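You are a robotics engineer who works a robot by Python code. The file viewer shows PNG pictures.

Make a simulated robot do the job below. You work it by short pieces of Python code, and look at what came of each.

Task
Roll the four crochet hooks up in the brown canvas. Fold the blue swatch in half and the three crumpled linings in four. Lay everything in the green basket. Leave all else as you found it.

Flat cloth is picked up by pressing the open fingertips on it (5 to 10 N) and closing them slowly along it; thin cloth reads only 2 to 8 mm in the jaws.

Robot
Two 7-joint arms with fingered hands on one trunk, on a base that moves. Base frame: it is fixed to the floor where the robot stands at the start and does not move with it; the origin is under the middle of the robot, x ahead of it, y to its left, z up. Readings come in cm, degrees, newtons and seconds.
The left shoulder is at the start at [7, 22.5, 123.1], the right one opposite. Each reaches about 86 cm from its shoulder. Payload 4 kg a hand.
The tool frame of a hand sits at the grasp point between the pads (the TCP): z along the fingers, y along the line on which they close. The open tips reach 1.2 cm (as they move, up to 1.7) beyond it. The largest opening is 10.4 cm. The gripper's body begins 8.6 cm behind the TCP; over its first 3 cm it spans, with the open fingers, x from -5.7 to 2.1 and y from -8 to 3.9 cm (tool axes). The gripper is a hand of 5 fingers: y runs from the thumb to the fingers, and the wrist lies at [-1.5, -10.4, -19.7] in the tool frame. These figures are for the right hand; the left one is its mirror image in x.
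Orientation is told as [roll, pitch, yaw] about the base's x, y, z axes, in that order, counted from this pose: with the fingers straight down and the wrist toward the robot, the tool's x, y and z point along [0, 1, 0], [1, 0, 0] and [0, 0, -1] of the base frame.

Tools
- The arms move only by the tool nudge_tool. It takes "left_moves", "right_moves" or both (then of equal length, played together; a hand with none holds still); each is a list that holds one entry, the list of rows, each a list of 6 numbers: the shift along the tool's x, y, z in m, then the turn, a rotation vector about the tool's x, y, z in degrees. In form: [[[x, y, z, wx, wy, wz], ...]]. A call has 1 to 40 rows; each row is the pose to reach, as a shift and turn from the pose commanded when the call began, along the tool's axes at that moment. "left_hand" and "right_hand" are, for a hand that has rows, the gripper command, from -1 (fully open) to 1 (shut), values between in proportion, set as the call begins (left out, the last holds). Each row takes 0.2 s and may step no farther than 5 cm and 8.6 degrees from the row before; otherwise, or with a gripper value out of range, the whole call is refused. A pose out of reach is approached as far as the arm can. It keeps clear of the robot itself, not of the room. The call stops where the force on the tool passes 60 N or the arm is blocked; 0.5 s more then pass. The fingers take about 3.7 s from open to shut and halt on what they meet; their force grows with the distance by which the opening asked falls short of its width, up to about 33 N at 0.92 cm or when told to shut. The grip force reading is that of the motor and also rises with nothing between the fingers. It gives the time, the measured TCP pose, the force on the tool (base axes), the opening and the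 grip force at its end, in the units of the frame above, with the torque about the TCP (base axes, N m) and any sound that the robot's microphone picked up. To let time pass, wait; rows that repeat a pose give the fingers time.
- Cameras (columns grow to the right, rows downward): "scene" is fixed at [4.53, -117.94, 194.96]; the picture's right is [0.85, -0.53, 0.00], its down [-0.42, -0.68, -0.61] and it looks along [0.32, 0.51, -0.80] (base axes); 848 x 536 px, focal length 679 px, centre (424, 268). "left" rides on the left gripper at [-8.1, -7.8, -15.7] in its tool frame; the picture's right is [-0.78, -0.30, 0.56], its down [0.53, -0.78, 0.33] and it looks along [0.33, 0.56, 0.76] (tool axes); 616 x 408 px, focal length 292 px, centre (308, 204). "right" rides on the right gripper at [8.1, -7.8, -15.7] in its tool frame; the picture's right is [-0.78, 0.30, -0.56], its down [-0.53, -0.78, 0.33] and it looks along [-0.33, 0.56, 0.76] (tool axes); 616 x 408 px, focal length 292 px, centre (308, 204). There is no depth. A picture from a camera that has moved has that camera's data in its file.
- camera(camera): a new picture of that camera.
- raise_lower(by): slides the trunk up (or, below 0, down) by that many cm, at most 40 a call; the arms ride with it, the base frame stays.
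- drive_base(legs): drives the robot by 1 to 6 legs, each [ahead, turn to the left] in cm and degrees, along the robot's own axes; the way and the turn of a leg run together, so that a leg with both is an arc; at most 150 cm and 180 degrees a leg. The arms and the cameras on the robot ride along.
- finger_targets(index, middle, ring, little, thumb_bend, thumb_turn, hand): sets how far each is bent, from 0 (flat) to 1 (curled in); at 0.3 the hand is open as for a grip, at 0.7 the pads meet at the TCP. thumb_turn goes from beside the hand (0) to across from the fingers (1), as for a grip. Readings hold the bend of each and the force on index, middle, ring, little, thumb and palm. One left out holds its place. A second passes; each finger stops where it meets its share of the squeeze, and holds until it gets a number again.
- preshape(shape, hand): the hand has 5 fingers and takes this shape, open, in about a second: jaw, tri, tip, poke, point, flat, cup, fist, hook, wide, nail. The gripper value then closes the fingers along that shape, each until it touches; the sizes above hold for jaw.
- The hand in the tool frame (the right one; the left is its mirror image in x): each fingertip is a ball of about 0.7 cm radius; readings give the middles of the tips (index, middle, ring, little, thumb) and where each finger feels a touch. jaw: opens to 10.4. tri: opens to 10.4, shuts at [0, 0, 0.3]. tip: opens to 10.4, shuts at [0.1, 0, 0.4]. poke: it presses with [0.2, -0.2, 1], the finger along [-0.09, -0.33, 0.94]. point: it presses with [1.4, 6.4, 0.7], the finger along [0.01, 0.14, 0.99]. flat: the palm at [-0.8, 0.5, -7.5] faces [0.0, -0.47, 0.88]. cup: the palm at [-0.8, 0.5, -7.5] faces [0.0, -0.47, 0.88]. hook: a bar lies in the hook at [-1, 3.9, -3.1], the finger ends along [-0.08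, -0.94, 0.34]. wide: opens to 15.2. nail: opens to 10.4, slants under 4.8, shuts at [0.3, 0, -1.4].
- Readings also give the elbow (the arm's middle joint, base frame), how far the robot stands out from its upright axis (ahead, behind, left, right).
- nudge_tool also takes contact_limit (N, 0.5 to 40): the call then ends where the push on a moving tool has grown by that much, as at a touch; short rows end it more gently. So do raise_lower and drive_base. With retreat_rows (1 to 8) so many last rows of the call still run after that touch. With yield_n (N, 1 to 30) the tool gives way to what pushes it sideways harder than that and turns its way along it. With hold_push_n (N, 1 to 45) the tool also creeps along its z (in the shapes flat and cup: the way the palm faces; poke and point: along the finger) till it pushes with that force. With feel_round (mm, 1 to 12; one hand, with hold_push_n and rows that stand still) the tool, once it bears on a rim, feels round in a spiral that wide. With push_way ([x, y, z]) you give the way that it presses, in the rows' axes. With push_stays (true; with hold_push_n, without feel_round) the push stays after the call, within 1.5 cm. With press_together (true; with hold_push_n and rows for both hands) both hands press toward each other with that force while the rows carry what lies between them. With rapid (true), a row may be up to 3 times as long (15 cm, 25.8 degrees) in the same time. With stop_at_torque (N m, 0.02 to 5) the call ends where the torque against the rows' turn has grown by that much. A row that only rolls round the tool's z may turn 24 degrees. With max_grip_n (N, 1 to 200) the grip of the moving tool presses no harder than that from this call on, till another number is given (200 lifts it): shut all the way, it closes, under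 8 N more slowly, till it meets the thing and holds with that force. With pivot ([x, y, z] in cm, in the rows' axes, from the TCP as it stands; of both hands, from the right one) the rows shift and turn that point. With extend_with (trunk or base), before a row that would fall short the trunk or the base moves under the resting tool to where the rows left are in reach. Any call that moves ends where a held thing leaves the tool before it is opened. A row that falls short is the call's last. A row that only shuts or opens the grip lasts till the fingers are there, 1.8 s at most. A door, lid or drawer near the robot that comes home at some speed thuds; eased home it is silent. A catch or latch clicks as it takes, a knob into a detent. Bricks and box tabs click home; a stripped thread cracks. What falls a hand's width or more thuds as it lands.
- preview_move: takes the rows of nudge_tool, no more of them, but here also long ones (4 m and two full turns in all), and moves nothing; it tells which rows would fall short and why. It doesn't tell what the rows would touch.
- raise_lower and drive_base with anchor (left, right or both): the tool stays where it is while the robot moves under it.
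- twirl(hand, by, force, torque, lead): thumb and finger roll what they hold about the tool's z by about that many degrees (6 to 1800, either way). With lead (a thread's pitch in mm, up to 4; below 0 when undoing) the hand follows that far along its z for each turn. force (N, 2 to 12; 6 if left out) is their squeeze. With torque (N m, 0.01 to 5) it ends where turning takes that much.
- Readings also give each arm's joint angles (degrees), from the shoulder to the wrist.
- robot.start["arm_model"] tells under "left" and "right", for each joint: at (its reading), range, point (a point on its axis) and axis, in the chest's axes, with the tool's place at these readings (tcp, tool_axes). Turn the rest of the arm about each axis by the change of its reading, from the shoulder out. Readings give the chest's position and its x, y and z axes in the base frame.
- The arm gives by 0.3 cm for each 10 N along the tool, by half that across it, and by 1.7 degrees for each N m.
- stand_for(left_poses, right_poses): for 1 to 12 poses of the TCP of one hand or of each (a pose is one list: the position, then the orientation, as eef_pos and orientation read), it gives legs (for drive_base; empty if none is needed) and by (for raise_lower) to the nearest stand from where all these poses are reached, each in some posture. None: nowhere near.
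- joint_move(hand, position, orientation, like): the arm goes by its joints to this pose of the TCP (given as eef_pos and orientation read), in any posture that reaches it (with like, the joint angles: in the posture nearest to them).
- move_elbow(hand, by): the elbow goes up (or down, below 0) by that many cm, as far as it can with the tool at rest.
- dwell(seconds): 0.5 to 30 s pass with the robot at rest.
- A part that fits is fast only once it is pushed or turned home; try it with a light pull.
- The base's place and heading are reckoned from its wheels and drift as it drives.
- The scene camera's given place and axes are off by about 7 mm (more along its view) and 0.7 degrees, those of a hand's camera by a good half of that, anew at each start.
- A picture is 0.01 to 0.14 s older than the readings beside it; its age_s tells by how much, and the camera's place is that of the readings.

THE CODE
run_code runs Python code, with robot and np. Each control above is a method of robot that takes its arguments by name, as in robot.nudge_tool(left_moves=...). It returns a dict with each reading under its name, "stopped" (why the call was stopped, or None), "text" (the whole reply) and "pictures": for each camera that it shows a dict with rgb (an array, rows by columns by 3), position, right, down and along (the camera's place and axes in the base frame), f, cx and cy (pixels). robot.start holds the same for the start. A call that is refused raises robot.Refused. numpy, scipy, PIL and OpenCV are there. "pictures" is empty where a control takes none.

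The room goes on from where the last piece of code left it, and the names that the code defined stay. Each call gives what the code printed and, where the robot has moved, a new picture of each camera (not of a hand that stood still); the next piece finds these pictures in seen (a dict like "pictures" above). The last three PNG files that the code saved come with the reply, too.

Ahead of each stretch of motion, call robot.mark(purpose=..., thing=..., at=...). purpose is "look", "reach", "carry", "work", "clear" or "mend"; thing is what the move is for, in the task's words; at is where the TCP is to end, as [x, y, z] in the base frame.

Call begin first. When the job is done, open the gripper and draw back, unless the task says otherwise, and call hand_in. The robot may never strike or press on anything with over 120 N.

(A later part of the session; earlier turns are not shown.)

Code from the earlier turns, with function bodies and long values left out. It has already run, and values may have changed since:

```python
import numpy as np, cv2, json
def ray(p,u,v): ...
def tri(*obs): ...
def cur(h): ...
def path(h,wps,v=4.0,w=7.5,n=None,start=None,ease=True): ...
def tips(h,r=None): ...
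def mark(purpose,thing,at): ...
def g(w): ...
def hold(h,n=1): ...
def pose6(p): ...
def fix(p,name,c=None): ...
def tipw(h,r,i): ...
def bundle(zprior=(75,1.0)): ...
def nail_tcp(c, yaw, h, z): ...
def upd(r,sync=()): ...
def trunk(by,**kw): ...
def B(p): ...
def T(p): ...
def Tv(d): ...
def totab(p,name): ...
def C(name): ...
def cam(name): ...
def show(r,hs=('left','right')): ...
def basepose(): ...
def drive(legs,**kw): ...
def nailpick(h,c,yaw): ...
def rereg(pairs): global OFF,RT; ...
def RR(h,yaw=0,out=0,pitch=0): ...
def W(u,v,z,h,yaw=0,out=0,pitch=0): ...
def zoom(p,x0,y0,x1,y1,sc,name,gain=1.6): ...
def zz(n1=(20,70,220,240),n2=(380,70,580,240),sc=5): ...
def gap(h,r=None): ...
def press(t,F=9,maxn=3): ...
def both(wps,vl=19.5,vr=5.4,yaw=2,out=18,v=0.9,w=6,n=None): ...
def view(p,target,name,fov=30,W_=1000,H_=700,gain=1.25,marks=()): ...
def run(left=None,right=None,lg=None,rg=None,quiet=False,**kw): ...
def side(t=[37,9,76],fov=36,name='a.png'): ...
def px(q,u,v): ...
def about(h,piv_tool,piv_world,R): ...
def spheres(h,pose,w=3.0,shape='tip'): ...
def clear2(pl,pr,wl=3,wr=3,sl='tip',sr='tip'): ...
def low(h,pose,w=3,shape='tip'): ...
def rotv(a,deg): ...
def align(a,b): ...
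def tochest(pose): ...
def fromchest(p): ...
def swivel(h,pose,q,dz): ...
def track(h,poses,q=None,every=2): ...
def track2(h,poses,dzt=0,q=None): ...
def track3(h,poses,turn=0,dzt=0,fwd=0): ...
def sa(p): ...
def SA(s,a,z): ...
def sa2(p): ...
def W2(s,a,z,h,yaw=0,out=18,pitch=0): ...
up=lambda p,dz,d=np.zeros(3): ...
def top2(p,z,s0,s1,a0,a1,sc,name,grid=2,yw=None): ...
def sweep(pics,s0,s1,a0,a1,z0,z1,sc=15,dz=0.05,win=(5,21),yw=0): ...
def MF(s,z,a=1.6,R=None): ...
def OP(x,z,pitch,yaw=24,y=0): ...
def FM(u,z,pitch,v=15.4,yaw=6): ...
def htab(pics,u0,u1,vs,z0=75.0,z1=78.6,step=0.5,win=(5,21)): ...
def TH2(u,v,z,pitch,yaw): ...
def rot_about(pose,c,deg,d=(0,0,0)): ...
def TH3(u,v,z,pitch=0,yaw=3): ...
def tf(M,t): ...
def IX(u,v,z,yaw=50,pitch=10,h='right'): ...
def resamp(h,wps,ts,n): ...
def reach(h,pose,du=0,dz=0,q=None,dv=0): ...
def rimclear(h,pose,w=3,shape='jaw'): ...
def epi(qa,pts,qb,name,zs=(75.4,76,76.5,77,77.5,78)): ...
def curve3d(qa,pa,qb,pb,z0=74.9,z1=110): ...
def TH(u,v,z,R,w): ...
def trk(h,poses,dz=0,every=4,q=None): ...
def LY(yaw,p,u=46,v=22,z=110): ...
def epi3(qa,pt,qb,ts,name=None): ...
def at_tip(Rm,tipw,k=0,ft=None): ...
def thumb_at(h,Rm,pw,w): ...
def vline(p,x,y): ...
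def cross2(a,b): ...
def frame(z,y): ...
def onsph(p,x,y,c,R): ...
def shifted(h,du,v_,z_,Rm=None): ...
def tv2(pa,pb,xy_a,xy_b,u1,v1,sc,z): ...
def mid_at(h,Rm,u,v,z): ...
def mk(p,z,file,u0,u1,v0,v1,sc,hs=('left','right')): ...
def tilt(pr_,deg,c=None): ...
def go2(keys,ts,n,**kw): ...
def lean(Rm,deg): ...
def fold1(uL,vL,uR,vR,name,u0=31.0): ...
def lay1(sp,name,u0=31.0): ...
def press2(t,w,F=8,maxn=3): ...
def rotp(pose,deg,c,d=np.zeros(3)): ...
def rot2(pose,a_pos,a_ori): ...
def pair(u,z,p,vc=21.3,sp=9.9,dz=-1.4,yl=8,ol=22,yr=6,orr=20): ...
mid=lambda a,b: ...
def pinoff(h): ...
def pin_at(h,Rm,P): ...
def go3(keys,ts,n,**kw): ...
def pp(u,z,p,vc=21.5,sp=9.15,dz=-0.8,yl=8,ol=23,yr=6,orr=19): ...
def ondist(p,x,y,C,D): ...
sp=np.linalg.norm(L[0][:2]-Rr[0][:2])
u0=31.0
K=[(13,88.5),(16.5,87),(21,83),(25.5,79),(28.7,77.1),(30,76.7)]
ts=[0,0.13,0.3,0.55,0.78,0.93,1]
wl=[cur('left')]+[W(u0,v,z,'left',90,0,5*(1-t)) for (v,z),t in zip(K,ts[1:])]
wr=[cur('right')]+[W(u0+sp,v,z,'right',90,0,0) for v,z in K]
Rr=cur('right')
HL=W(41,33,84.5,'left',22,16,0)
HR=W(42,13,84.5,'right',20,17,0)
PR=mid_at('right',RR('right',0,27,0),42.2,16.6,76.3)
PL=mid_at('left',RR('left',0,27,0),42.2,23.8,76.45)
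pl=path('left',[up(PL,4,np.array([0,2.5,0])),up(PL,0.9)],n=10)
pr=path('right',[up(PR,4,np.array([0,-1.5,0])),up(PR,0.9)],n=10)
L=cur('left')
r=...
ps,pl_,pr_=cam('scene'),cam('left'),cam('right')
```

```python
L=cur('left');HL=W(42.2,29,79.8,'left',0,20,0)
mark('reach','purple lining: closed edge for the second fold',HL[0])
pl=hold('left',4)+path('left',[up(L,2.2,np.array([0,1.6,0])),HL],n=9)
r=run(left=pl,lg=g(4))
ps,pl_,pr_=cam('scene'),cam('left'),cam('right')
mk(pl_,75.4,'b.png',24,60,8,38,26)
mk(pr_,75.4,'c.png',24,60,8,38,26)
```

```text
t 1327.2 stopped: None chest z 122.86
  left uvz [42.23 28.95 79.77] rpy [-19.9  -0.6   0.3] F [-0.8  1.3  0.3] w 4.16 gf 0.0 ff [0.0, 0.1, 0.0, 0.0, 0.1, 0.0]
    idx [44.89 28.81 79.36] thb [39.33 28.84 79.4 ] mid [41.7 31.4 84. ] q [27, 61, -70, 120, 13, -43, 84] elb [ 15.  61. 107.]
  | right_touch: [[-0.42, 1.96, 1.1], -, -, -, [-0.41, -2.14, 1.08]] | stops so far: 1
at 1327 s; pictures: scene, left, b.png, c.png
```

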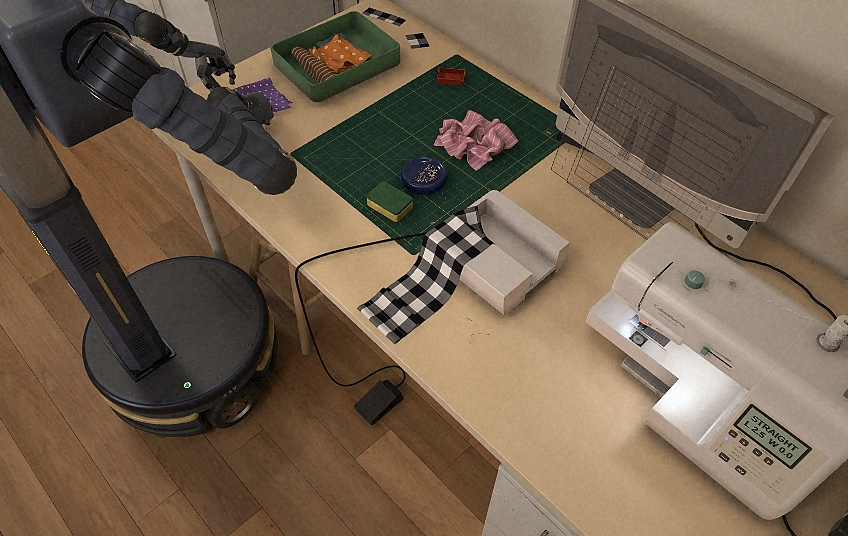

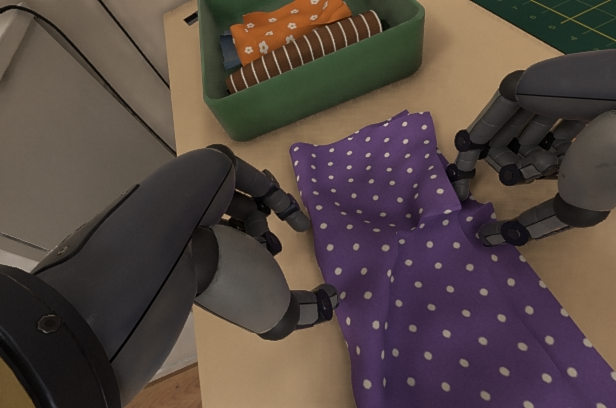

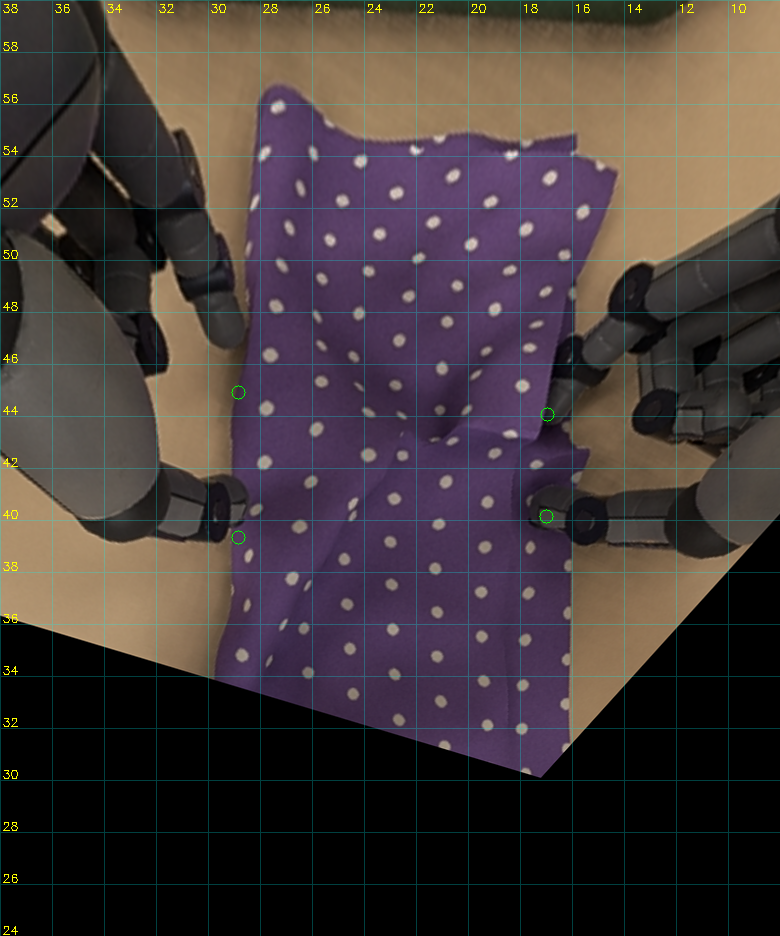

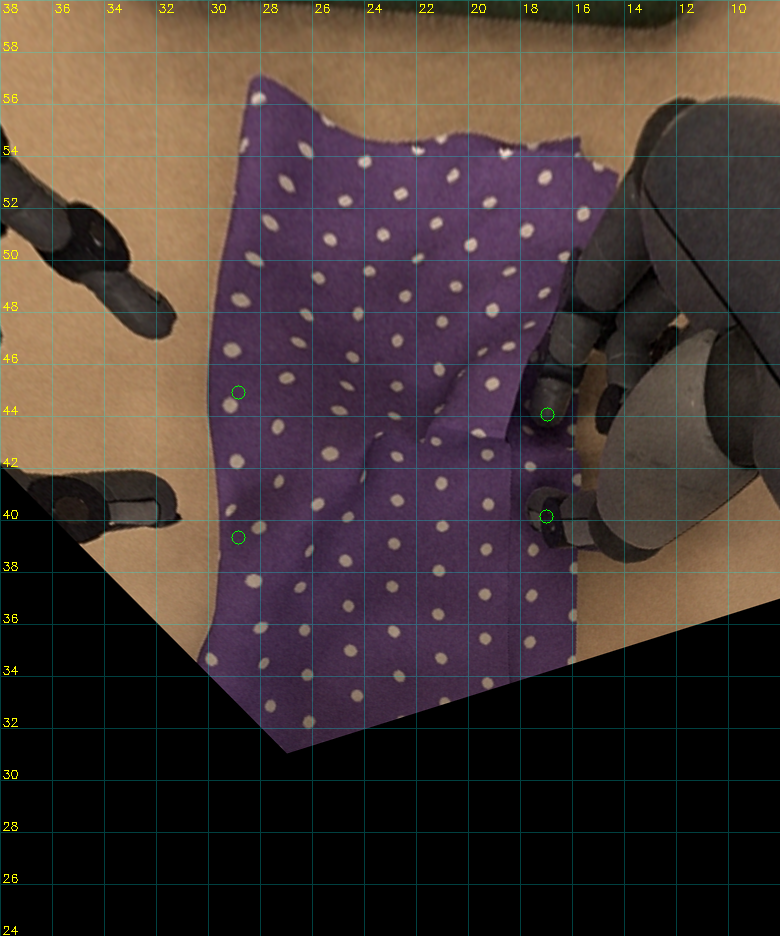

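```python
PL=mid_at('left',RR('left',0,20,0),42.0,27.9,76.5)
mark('work','purple lining: second fold',PL[0])
run(left=path('left',[up(PL,0.9)],n=4),lg=g(4),quiet=True)
press2({'left':PL},{'left':4},8)
r=run(left=hold('left',14),right=hold('right',14),lg=1,rg=1,hold_push_n=7,max_grip_n=7.9)
L=cur('left');Rr=cur('right')
r=run(left=[L,L]+path('left',[up(L,3.4)],n=6),right=[Rr,Rr]+path('right',[up(Rr,3.6)],n=6),lg=1,rg=1,max_grip_n=15)
print(r['left_fingertips'],r['right_fingertips'])
ps,pl_,pr_=cam('scene'),cam('left'),cam('right')
vl=view(pl_,(42,21,78),'b.png',fov=60,W_=1000,H_=900,gain=1.6)
vr=view(pr_,(42,21,78),'c.png',fov=60,W_=1000,H_=900,gain=1.6)
```

```text
t 1330.5 stopped: None chest z 122.87
  left uvz [42.23 27.9  76.29] rpy [-20.   -0.6   0.2] F [0.  0.7 7.6] w 4.16 gf 0.0 ff [0.1, 0.1, 0.1, 0.0, 0.0, 0.0]
    idx [44.9  27.77 75.88] thb [39.43 27.76 76.03] mid [41.7 30.4 80.5] q [24, 56, -70, 115, 8, -41, 85] elb [ 15.  60. 105.]
  | right_touch: [[-0.34, 1.97, 1.15], -, -, -, [-0.39, -2.2, 1.14]] | stops so far: 1
t 1335.4 stopped: None chest z 122.86
  left uvz [42.12 27.74 76.32] rpy [-20.1  -0.6   0.2] F [-1.1 -0.4  6.9] w 0.0 gf 8.0 ff [0.0, 0.0, 0.0, 0.0, 0.0, 0.2]
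    idx [42.35 27.43 76.04] thb [40.8  27.42 76.08] mid [41.9 30.7 81.5] q [24, 56, -70, 115, 8, -41, 85] elb [ 15.  60. 105.]
  right uvz [42.05 16.81 76.03] rpy [27.   0.1  0.3] F [-1.7 -1.9  6.5] w 1.17 gf 7.6 ff [0.2, 0.0, 0.0, 0.1, 5.5, 0.1]
    idx [42.79 17.05 75.89] thb [41.28 17.15 76.09] mid [41.9 13.4 80.9] q [33, 26, -84, 105, -3, -59, 103] elb [ 26. -24.  97.]
  | right_touch: [-, -, -, -, [-0.3, -0.96, 0.93]] | stops so far: 1
t 1337.3 stopped: None chest z 122.86
  left uvz [42.16 27.79 79.41] rpy [-19.9  -0.6   0.3] F [ 0.1 -0.2  0.4] w 0.0 gf 14.5 ff [0.0, 0.0, 0.0, 0.0, 0.1, 0.0]
    idx [42.39 27.47 79.13] thb [41.03 27.54 79.19] mid [41.9 30.7 84.6] q [26, 58, -69, 120, 12, -45, 84] elb [ 15.  61. 106.]
  right uvz [42.2  16.75 79.16] rpy [26.6  0.2  0.2] F [ 0.3 -0.7 -3.5] w 0.64 gf 6.4 ff [0.0, 0.0, 0.0, 0.0, 0.0, 0.0]
    idx [42.91 16.99 78.91] thb [41.33 16.89 79.06] mid [42.1 13.4 84. ] q [35, 26, -82, 110, 1, -64, 100] elb [ 26. -24.  98.]
  | stops so far: 1
[[-0.2, 0.23, 0.37], [0.97, -0.2, -5.92], [2.5, -0.43, -6.48], [3.8, -0.52, -7.04], [-0.15, -1.13, 0.28]] [[0.1, 0.71, 0.33], [-0.8, -0.16, -5.84], [-2.53, -0.34, -6.65], [-3.8, -0.62, -6.97], [0.08, -0.87, 0.16]]
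at 1337 s; pictures: scene, right, left, b.png, c.png
```

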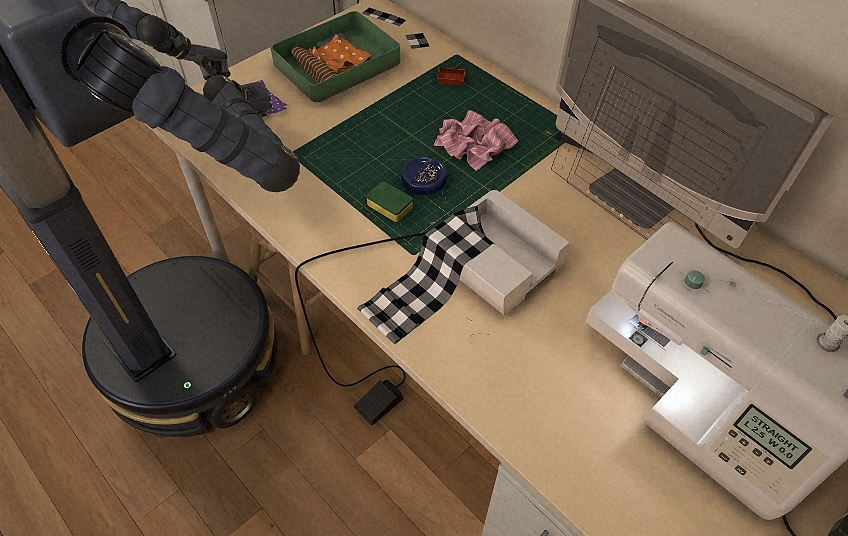

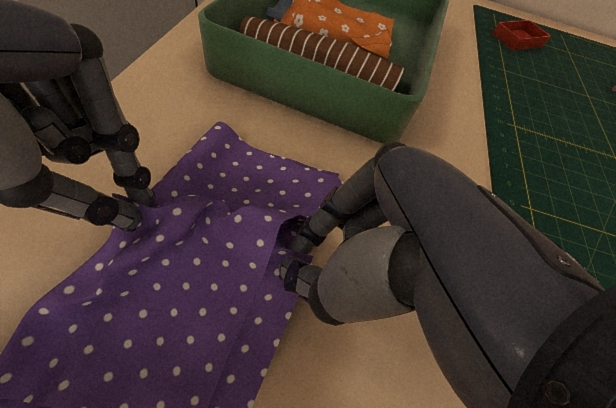

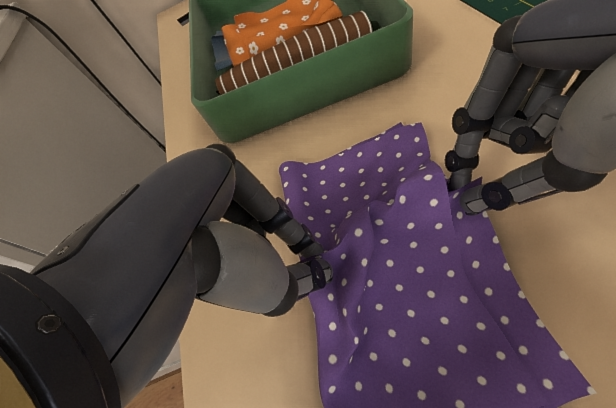

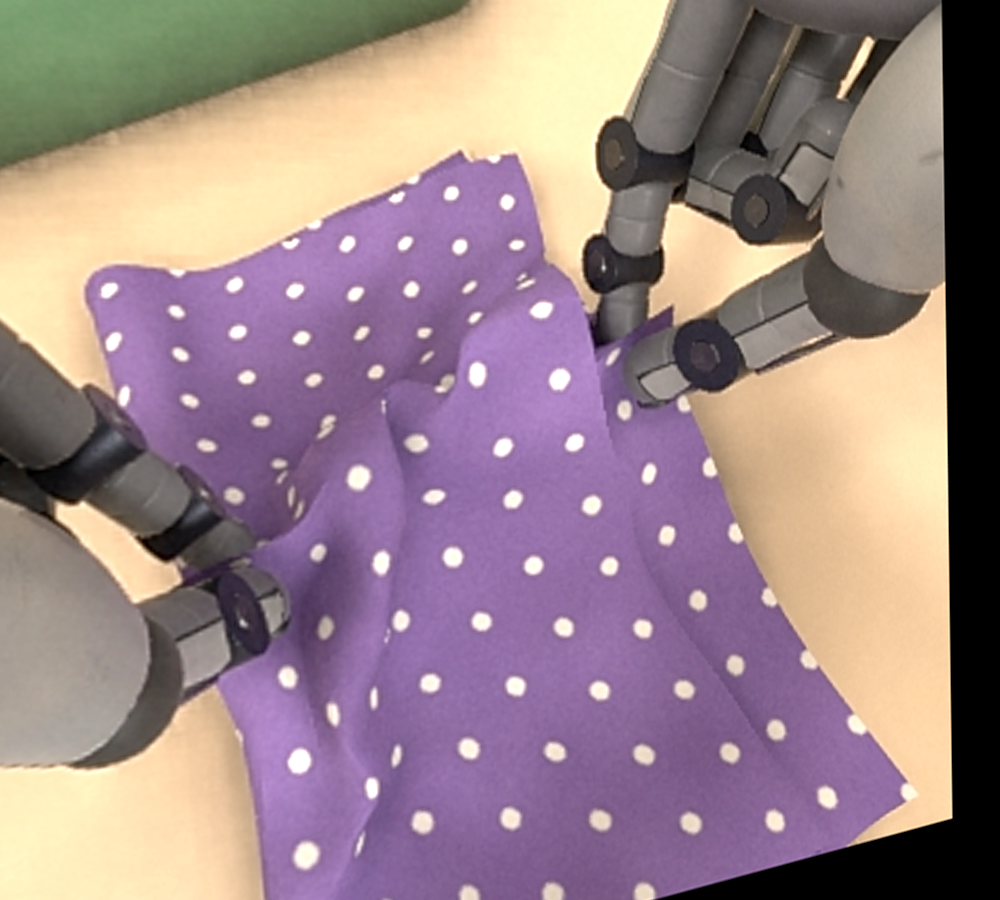

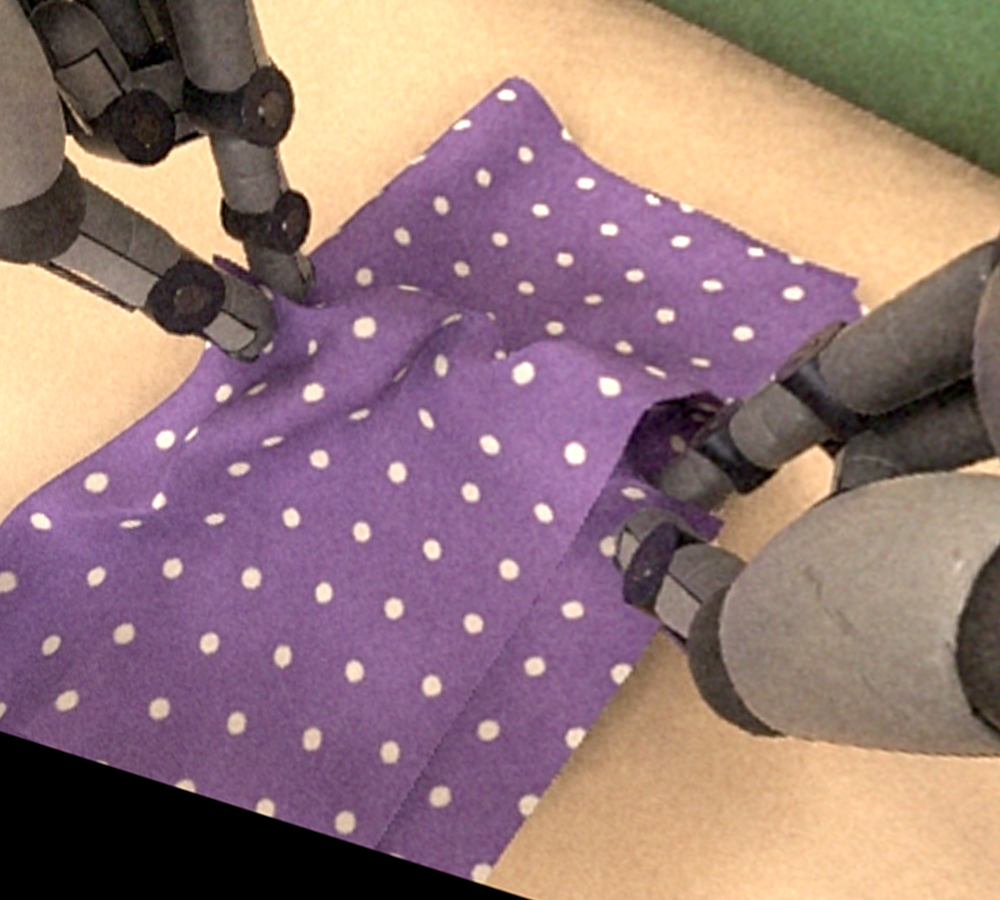

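```python
for a,b in [((541,310),(609,385)),((560,379),(574,453)),((478,374),(523,373)),((575,442),(543,512)),((503,446),(489,444)),((415,442),(441,365)),((358,477),(364,327)),((612,357),(633,493)),((672,308),(724,522)),((550,263),(710,393)),((580,295),(648,402)),((592,505),(509,569))]:
    print(a,b,*tri((vl,*a),(vr,*b)))
print(clear2(cur('left'),W(42.4,19.6,78.2,'right',0,26,0),0.3,5),clear2(cur('left'),W(42.4,19.6,78.2,'right',0,22,0),0.3,5))
```

```text
(541, 310) (609, 385) [43.26 19.24 80.9 ] [0.0, 0.0]
(560, 379) (574, 453) [42.22 19.29 79.51] [0.01, 0.01]
(478, 374) (523, 373) [42.92 21.02 80.18] [0.0, 0.0]
(575, 442) (543, 512) [41.25 19.37 78.07] [0.01, 0.01]
(503, 446) (489, 444) [41.7  21.08 78.8 ] [0.02, 0.02]
(415, 442) (441, 365) [42.49 22.87 79.42] [0.02, 0.02]
(358, 477) (364, 327) [41.92 24.39 80.38] [0.0, 0.0]
(612, 357) (633, 493) [42.23 17.84 79.26] [0.02, 0.02]
(672, 308) (724, 522) [42.56 15.97 79.51] [0.0, 0.0]
(550, 263) (710, 393) [45.34 17.6  79.1 ] [0.05, 0.05]
(580, 295) (648, 402) [43.15 18.37 81.1 ] [0.08, 0.08]
(592, 505) (509, 569) [40.08 19.49 76.76] [0.01, 0.01]
(-0.3, [34.0, 26.0, 98.0]) (-1.6, [34.0, 26.0, 98.0])
at 1337 s; pictures: none, as the robot has not moved
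```

```python
PRg=W(42.9,19.9,77.65,'right',0,31,0);PL2=pin_at('left',RR('left',0,24,0),tips('left')[[0,4]].mean(0)+[0.3,0,0.3])
print(clear2(PL2,PRg,0.3,6.5),low('right',PRg,6.5))
pr=hold('right',6)+path('right',[W(42.7,18,78.3,'right',0,30,0),PRg],n=6);pl=hold('left',3)+path('left',[PL2],n=5)
r=run(left=pl,right=pr,rg=g(6.5))
ps,pl_,pr_=cam('scene'),cam('left'),cam('right')
vl=view(pl_,(42,21,78),'b.png',fov=55,W_=1000,H_=900,gain=1.6)
vr=view(pr_,(42,21,78),'c.png',fov=55,W_=1000,H_=900,gain=1.6)
```

```text
(2.4, [34.0, 27.0, 99.0]) 76.45
t 1340.8 stopped: None chest z 122.9
  left uvz [42.54 27.74 79.57] rpy [-23.7  -0.5   0.2] F [0.  1.  0.3] w 0.0 gf 15.0 ff [0.0, 0.0, 0.0, 0.1, 0.0, 0.1]
    idx [42.77 27.41 79.31] thb [41.41 27.49 79.36] mid [42.3 31.  84.6] q [25, 60, -68, 119, 13, -40, 84] elb [ 15.  61. 107.]
  right uvz [42.87 19.93 77.38] rpy [30.8  0.   0.3] F [ 0.2 -0.9 -2.3] w 6.53 gf 0.0 ff [0.0, 0.0, 0.1, 0.0, 0.0, 0.0]
    idx [46.82 20.12 77.  ] thb [38.79 20.03 77.1 ] mid [42.6 16.7 81.1] q [33, 22, -82, 103, -2, -57, 103] elb [ 26. -22.  97.]
  | stops so far: 1
at 1341 s; pictures: scene, right, left, b.png, c.png
```

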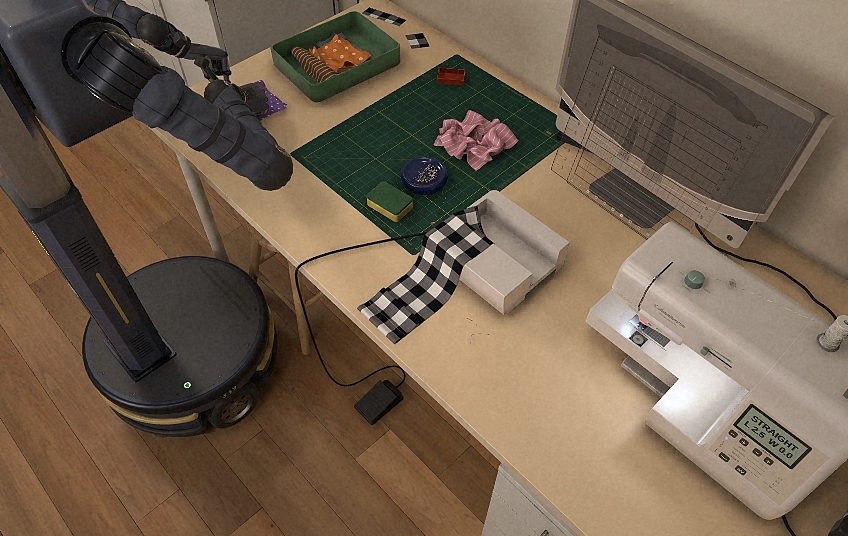

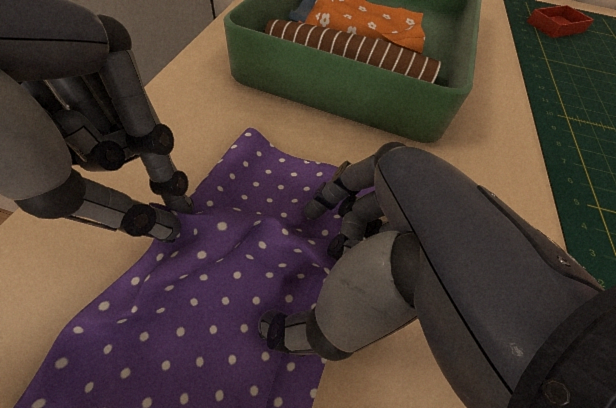

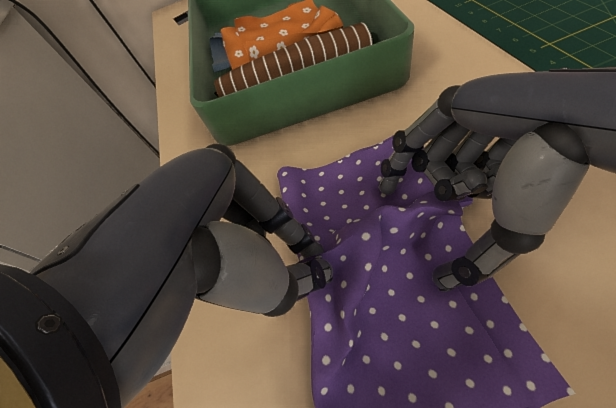

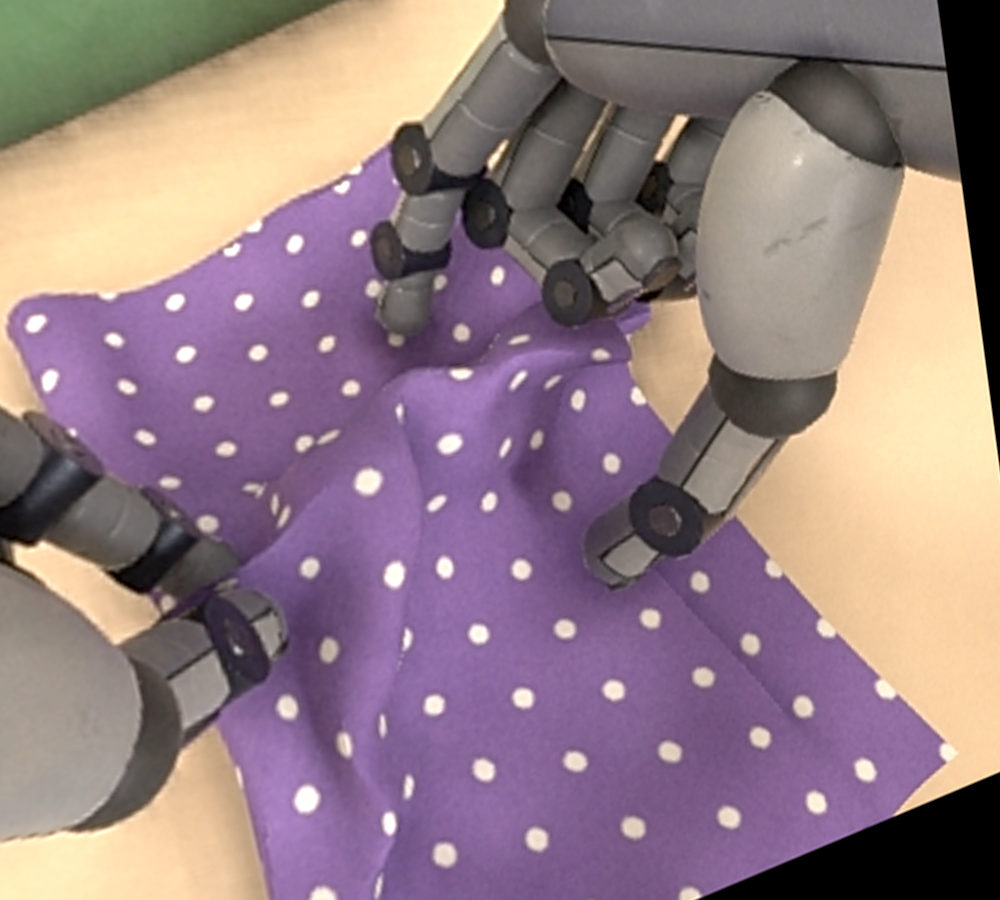

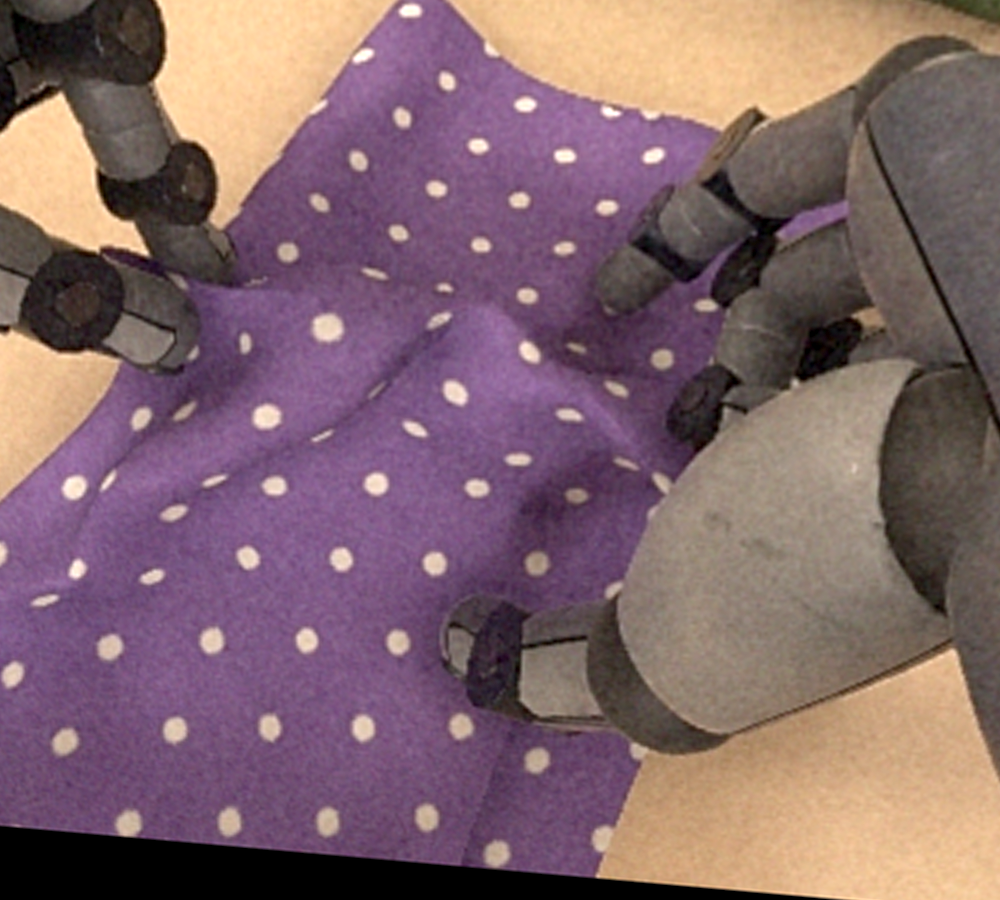

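```python
for a,b in [((519,340),(616,388)),((461,373),(530,351)),((519,379),(568,414)),((553,381),(626,463)),((601,354),(662,484)),((450,443),(455,392)),((505,447),(517,459)),((537,439),(576,495)),((578,399),(654,511)),((562,501),(537,563)),((462,332),(662,358)),((489,501),(477,487)),((611,463),(612,590))]:
    print(a,b,*tri((vl,*a),(vr,*b)))
```

```text
(519, 340) (616, 388) [43.43 19.39 79.11] [0.01, 0.01]
(461, 373) (530, 351) [43.36 20.99 79.44] [0.0, 0.0]
(519, 379) (568, 414) [42.65 19.99 79.11] [0.01, 0.01]
(553, 381) (626, 463) [42.85 18.8  77.51] [0.02, 0.02]
(601, 354) (662, 484) [42.17 18.08 78.84] [0.03, 0.03]
(450, 443) (455, 392) [42.38 22.01 78.92] [0.01, 0.01]
(505, 447) (517, 459) [42.17 20.72 77.5 ] [0.02, 0.02]
(537, 439) (576, 495) [42.44 19.53 76.06] [0.02, 0.02]
(578, 399) (654, 511) [42.77 17.97 75.89] [0.02, 0.02]
(562, 501) (537, 563) [41.07 19.8  75.21] [0.01, 0.01]
(462, 332) (662, 358) [46.38 18.93 75.43] [0.01, 0.01]
(489, 501) (477, 487) [41.84 21.43 76.06] [0.01, 0.01]
(611, 463) (612, 590) [41.11 18.2  75.24] [0.02, 0.02]
at 1341 s; pictures: none, as the robot has not moved
```

```python
def onv(p,x,y,v):
    o,d=ray(p,x,y);return (o+d*(v-o[1])/d[1]).round(1)
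for xy in [(640,396),(628,360),(632,335),(650,318),(648,303)]:print(xy,onv(vl,*xy,15.9),onv(vl,*xy,16.5))
view(pl_,(43,17,77.5),'b.png',fov=18,W_=1000,H_=900,gain=1.7);
```

```text
(640, 396) [42.5 15.9 74.2] [42.1 16.5 75.5]
(628, 360) [43.2 15.9 75.2] [42.7 16.5 76.4]
(632, 335) [43.2 15.9 76.3] [42.7 16.5 77.5]
(650, 318) [42.8 15.9 77.6] [42.3 16.5 78.7]
(648, 303) [43.  15.9 78. ] [42.5 16.5 79.1]
at 1341 s; pictures: b.png
```

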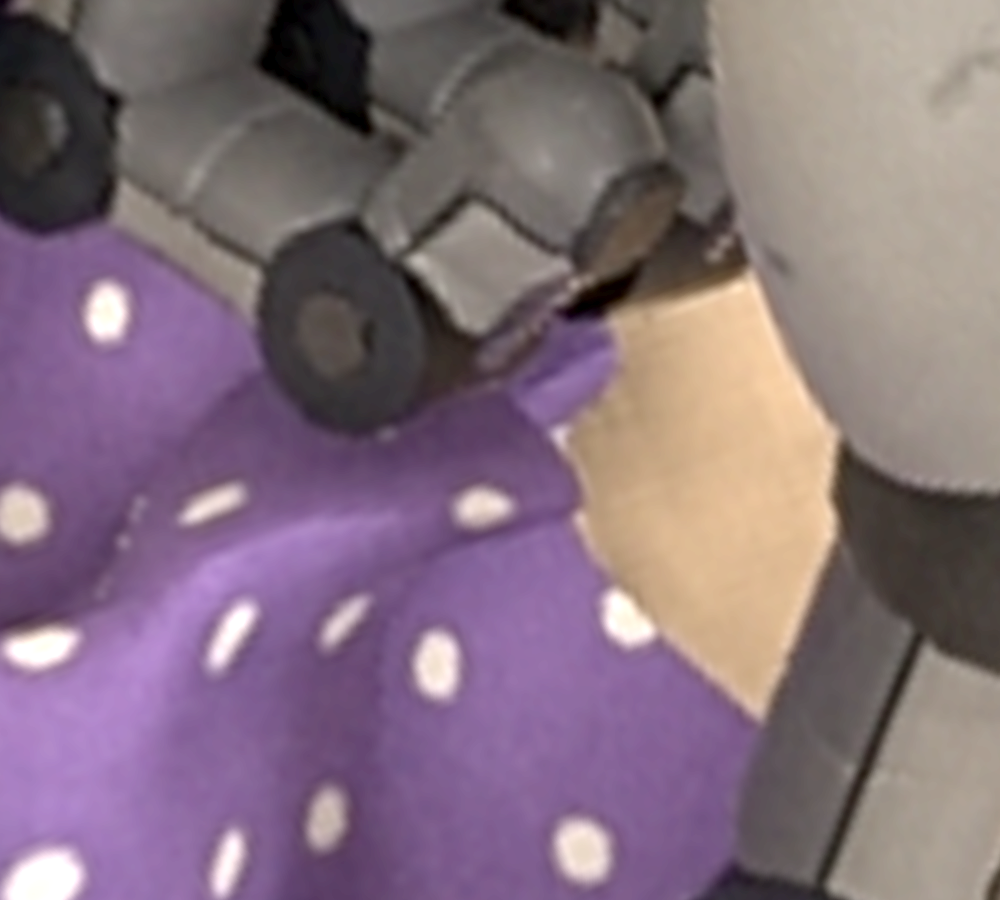

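```python
PRg=W(43.5,19.9,77.85,'right',0,31,0)
r=run(right=path('right',[PRg],n=4)+[PRg]*9,rg=1,max_grip_n=15)
print(r['right_fingertips'])
a=tips('left')[[0,4]].mean(0);b=tips('right')[[0,4]].mean(0);print(a,b,np.linalg.norm(a-b))
```

```text
t 1343.9 stopped: None chest z 122.9
  right uvz [43.45 19.92 77.9 ] rpy [30.8  0.   0.2] F [ 0.2 -0.7 -2.8] w 0.0 gf 14.9 ff [0.1, 0.1, 0.1, 0.0, 0.1, 0.0]
    idx [43.69 20.6  77.84] thb [42.25 20.26 77.59] mid [43.1 16.7 81.6] q [34, 22, -82, 103, -1, -57, 103] elb [ 27. -22.  97.]
  | stops so far: 1
[[0.55, 0.24, 0.4], [-0.9, -0.32, -4.83], [-2.53, -0.71, -5.69], [-3.56, -0.78, -6.29], [0.14, -1.2, 0.45]]
[42.09659408 27.43716065 79.33883223] [42.96653732 20.42928691 77.71159683] 7.246722756612066
at 1344 s; pictures: scene, right
```

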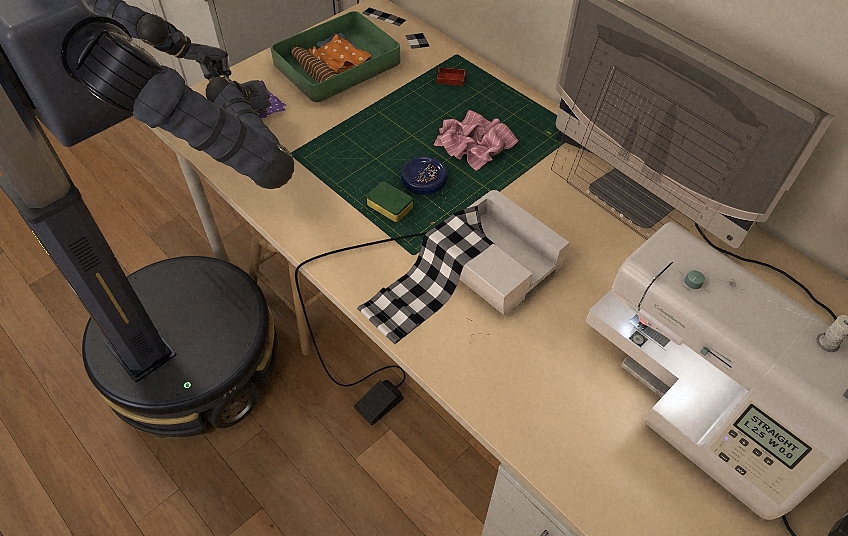

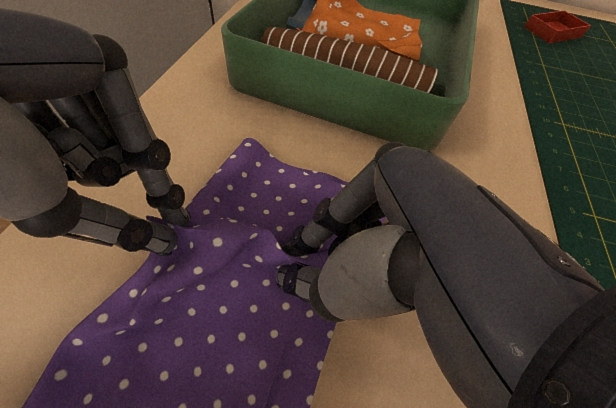

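```python
def pp(u,z,p,vc=23.5,sp=7.1,dz=1.5,yl=9,ol=23,yr=8,orr=27):
    return pin_at('left',RR('left',yl,ol,p),(u,vc+sp/2,z+dz)),pin_at('right',RR('right',yr,orr,p),(u,vc-sp/2,z))
print(clear2(*pp(52,95,-12),0,0),clear2(*pp(52,95,-12),3,3))
mark('work','purple lining: second fold',(52,20,95))
r=go3([dict(u=42.6,z=83,p=0,vc=23.9,yl=2,ol=24,yr=2,orr=30),dict(u=44,z=90,p=-4,vc=23.7,yl=6,ol=23,yr=6,orr=28),dict(u=52,z=95.5,p=-13)],[0,0.3,0.62,1],17)
ps,pl_,pr_=cam('scene'),cam('left'),cam('right')
vs=view(ps,(52,23,89),'a.png',fov=10,W_=1000,H_=800,gain=1.5)
vl=view(pl_,(52,23,91),'b.png',fov=60,W_=1000,H_=900,gain=1.6)
vr=view(pr_,(52,23,91),'c.png',fov=60,W_=1000,H_=900,gain=1.6)
```

```text
(3.0, [40.0, 27.0, 113.0]) (3.0, [40.0, 27.0, 113.0])
clear 2.4 span 7.25 7.36
t 1348.0 stopped: None chest z 122.96
  left uvz [52.37 27.16 97.28] rpy [-20.7 -13.2  -8.9] F [-0.5 -0.4  0.2] w 0.0 gf 14.7 ff [0.0, 0.1, 0.1, 0.0, 0.0, 0.0]
    idx [52.61 26.8  97.06] thb [51.3  27.08 96.82] mid [ 51.5  30.3 102.3] q [50, 61, -64, 122, 40, -44, 63] elb [ 20.  62. 113.]
  right uvz [52.54 19.56 95.84] rpy [ 24.9 -12.4   8.5] F [ 0.3  0.5 -1.9] w 0.0 gf 14.9 ff [0.0, 0.1, 0.1, 0.1, 0.0, 0.0]
    idx [52.76 19.92 95.65] thb [51.54 19.44 95.26] mid [ 51.9  16.2 100.5] q [55, 24, -75, 112, 17, -66, 86] elb [ 35. -22. 106.]
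  | stops so far: 1
at 1349 s; pictures: scene, right, left, a.png, b.png, c.png
```

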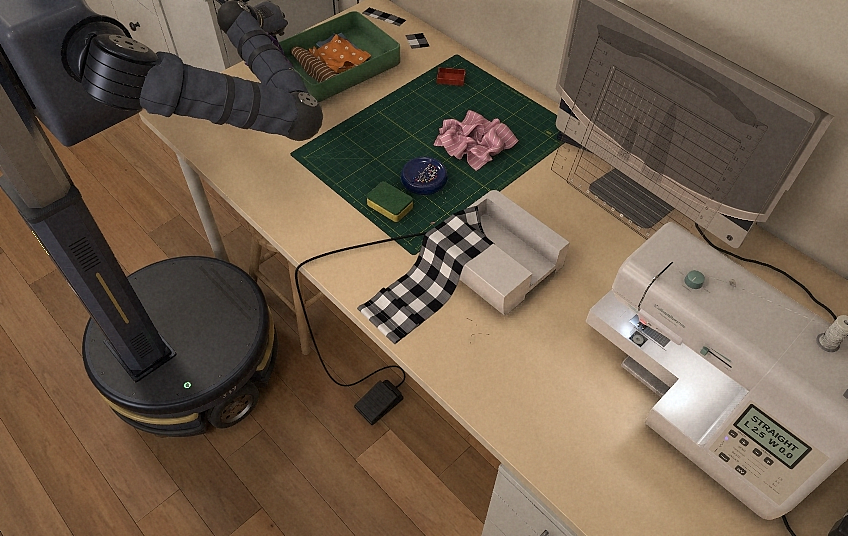

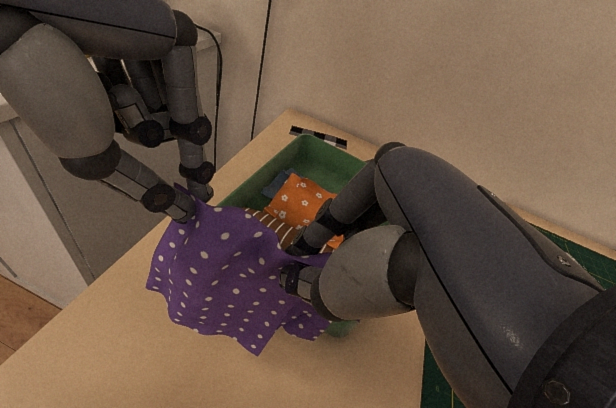

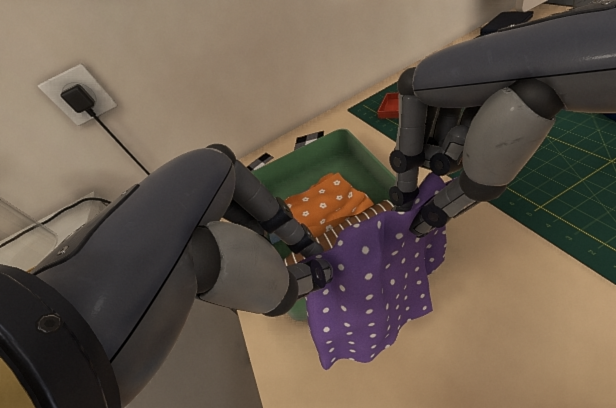

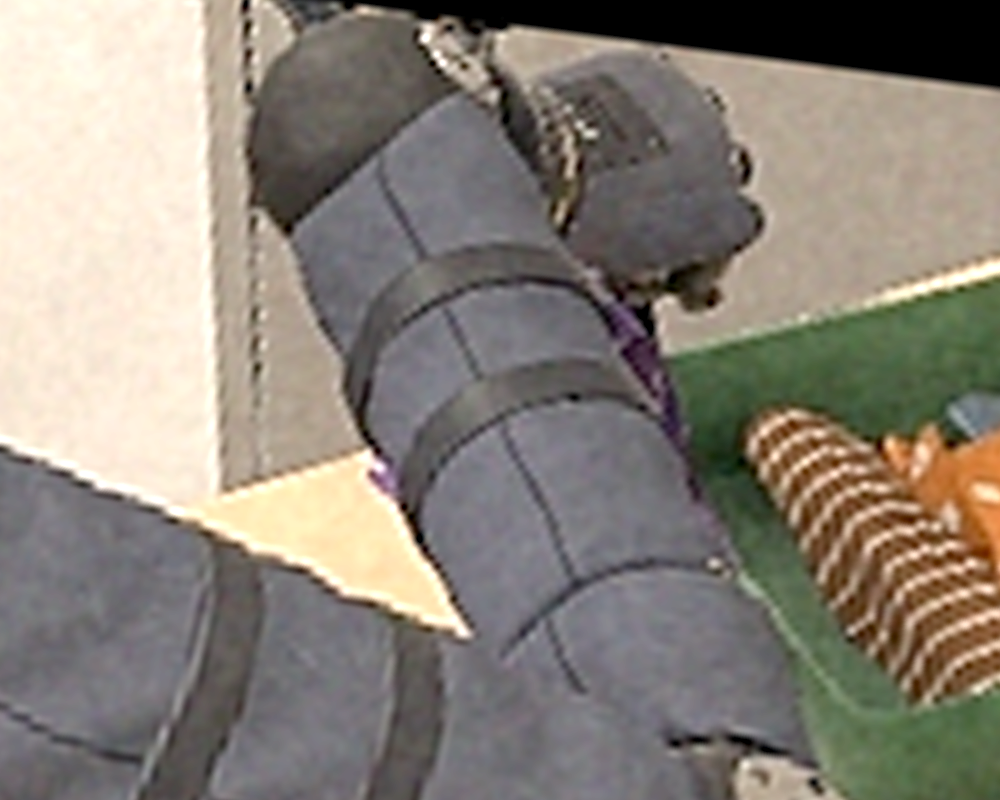

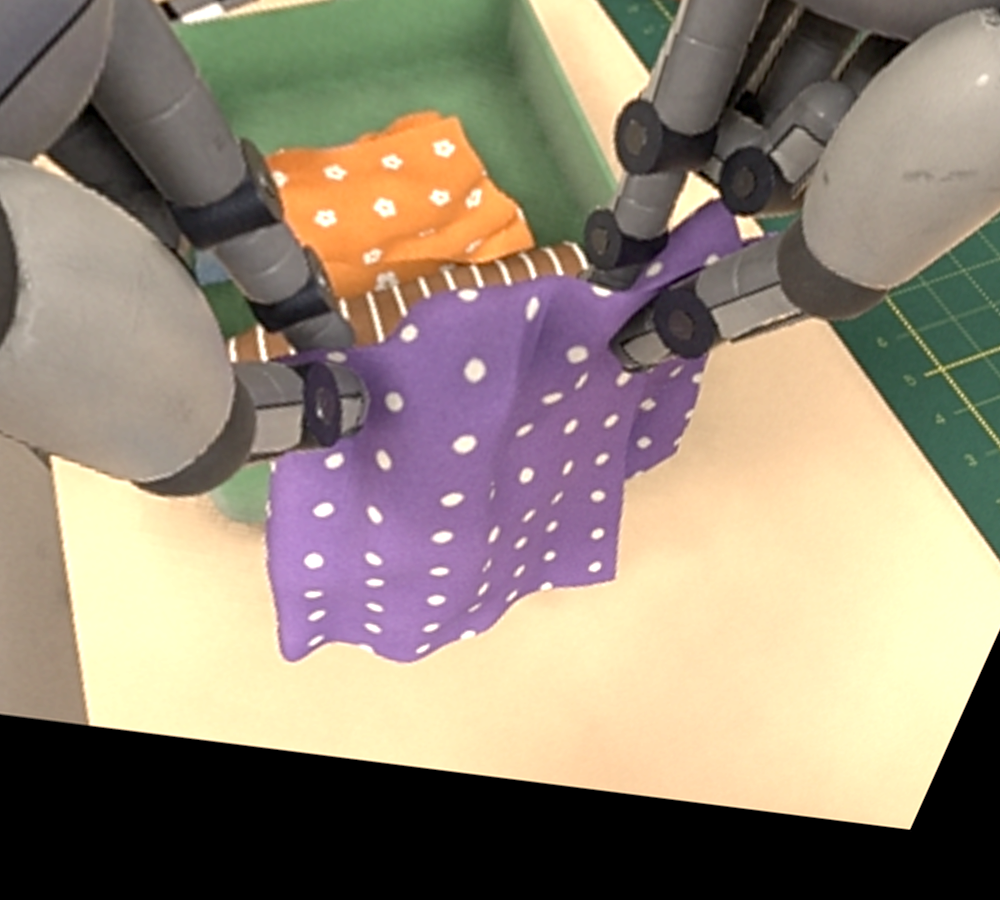

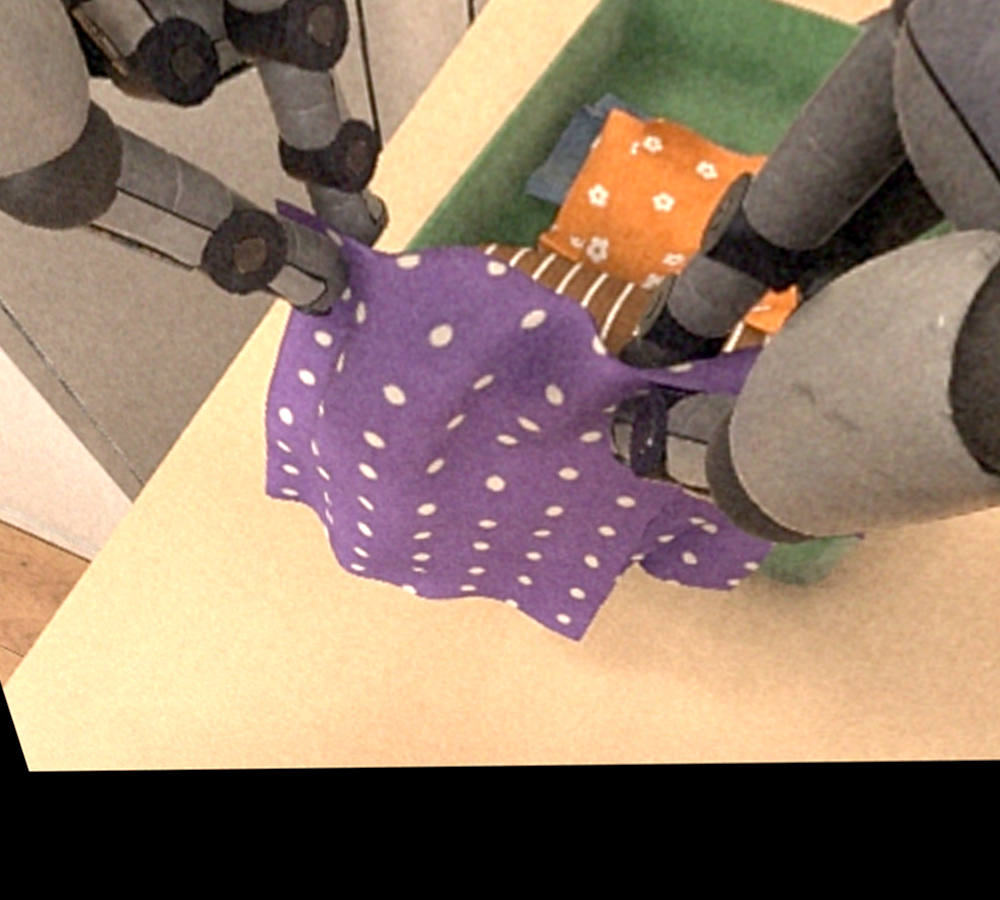

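```python
for nm,a,b in [('A',(615,578),(580,640)),('M',(290,660),(268,497)),('lobe',(412,661),(345,568)),('inner corner',(675,455),(730,589)),('inner dot',(644,442),(688,557)),('inner dot',(679,441),(735,582)),('inner dot',(690,412),(752,566)),('inner dot',(648,405),(697,521)),('inner ridge',(775,235),(862,537))]:
    print(nm,*tri((vl,*a),(vr,*b)))
view(pr_,(53,17,88),'c.png',fov=26,W_=1000,H_=800,gain=1.8)
view(pl_,(53,17,88),'b.png',fov=22,W_=1000,H_=800,gain=1.8);
```

```text
A [50.15 19.48 83.6 ] [0.37, 0.37]
M [50.25 30.75 84.74] [0.01, 0.01]
lobe [48.99 27.06 84.92] [0.12, 0.12]
inner corner [53.46 15.78 84.58] [0.3, 0.3]
inner dot [53.18 17.4  86.57] [0.13, 0.13]
inner dot [53.42 15.79 85.5 ] [0.21, 0.21]
inner dot [53.45 15.65 87.15] [0.11, 0.11]
inner dot [53.21 17.61 88.95] [0.1, 0.1]
inner ridge [52.06 15.06 95.52] [1.04, 1.04]
at 1349 s; pictures: c.png, b.png
```

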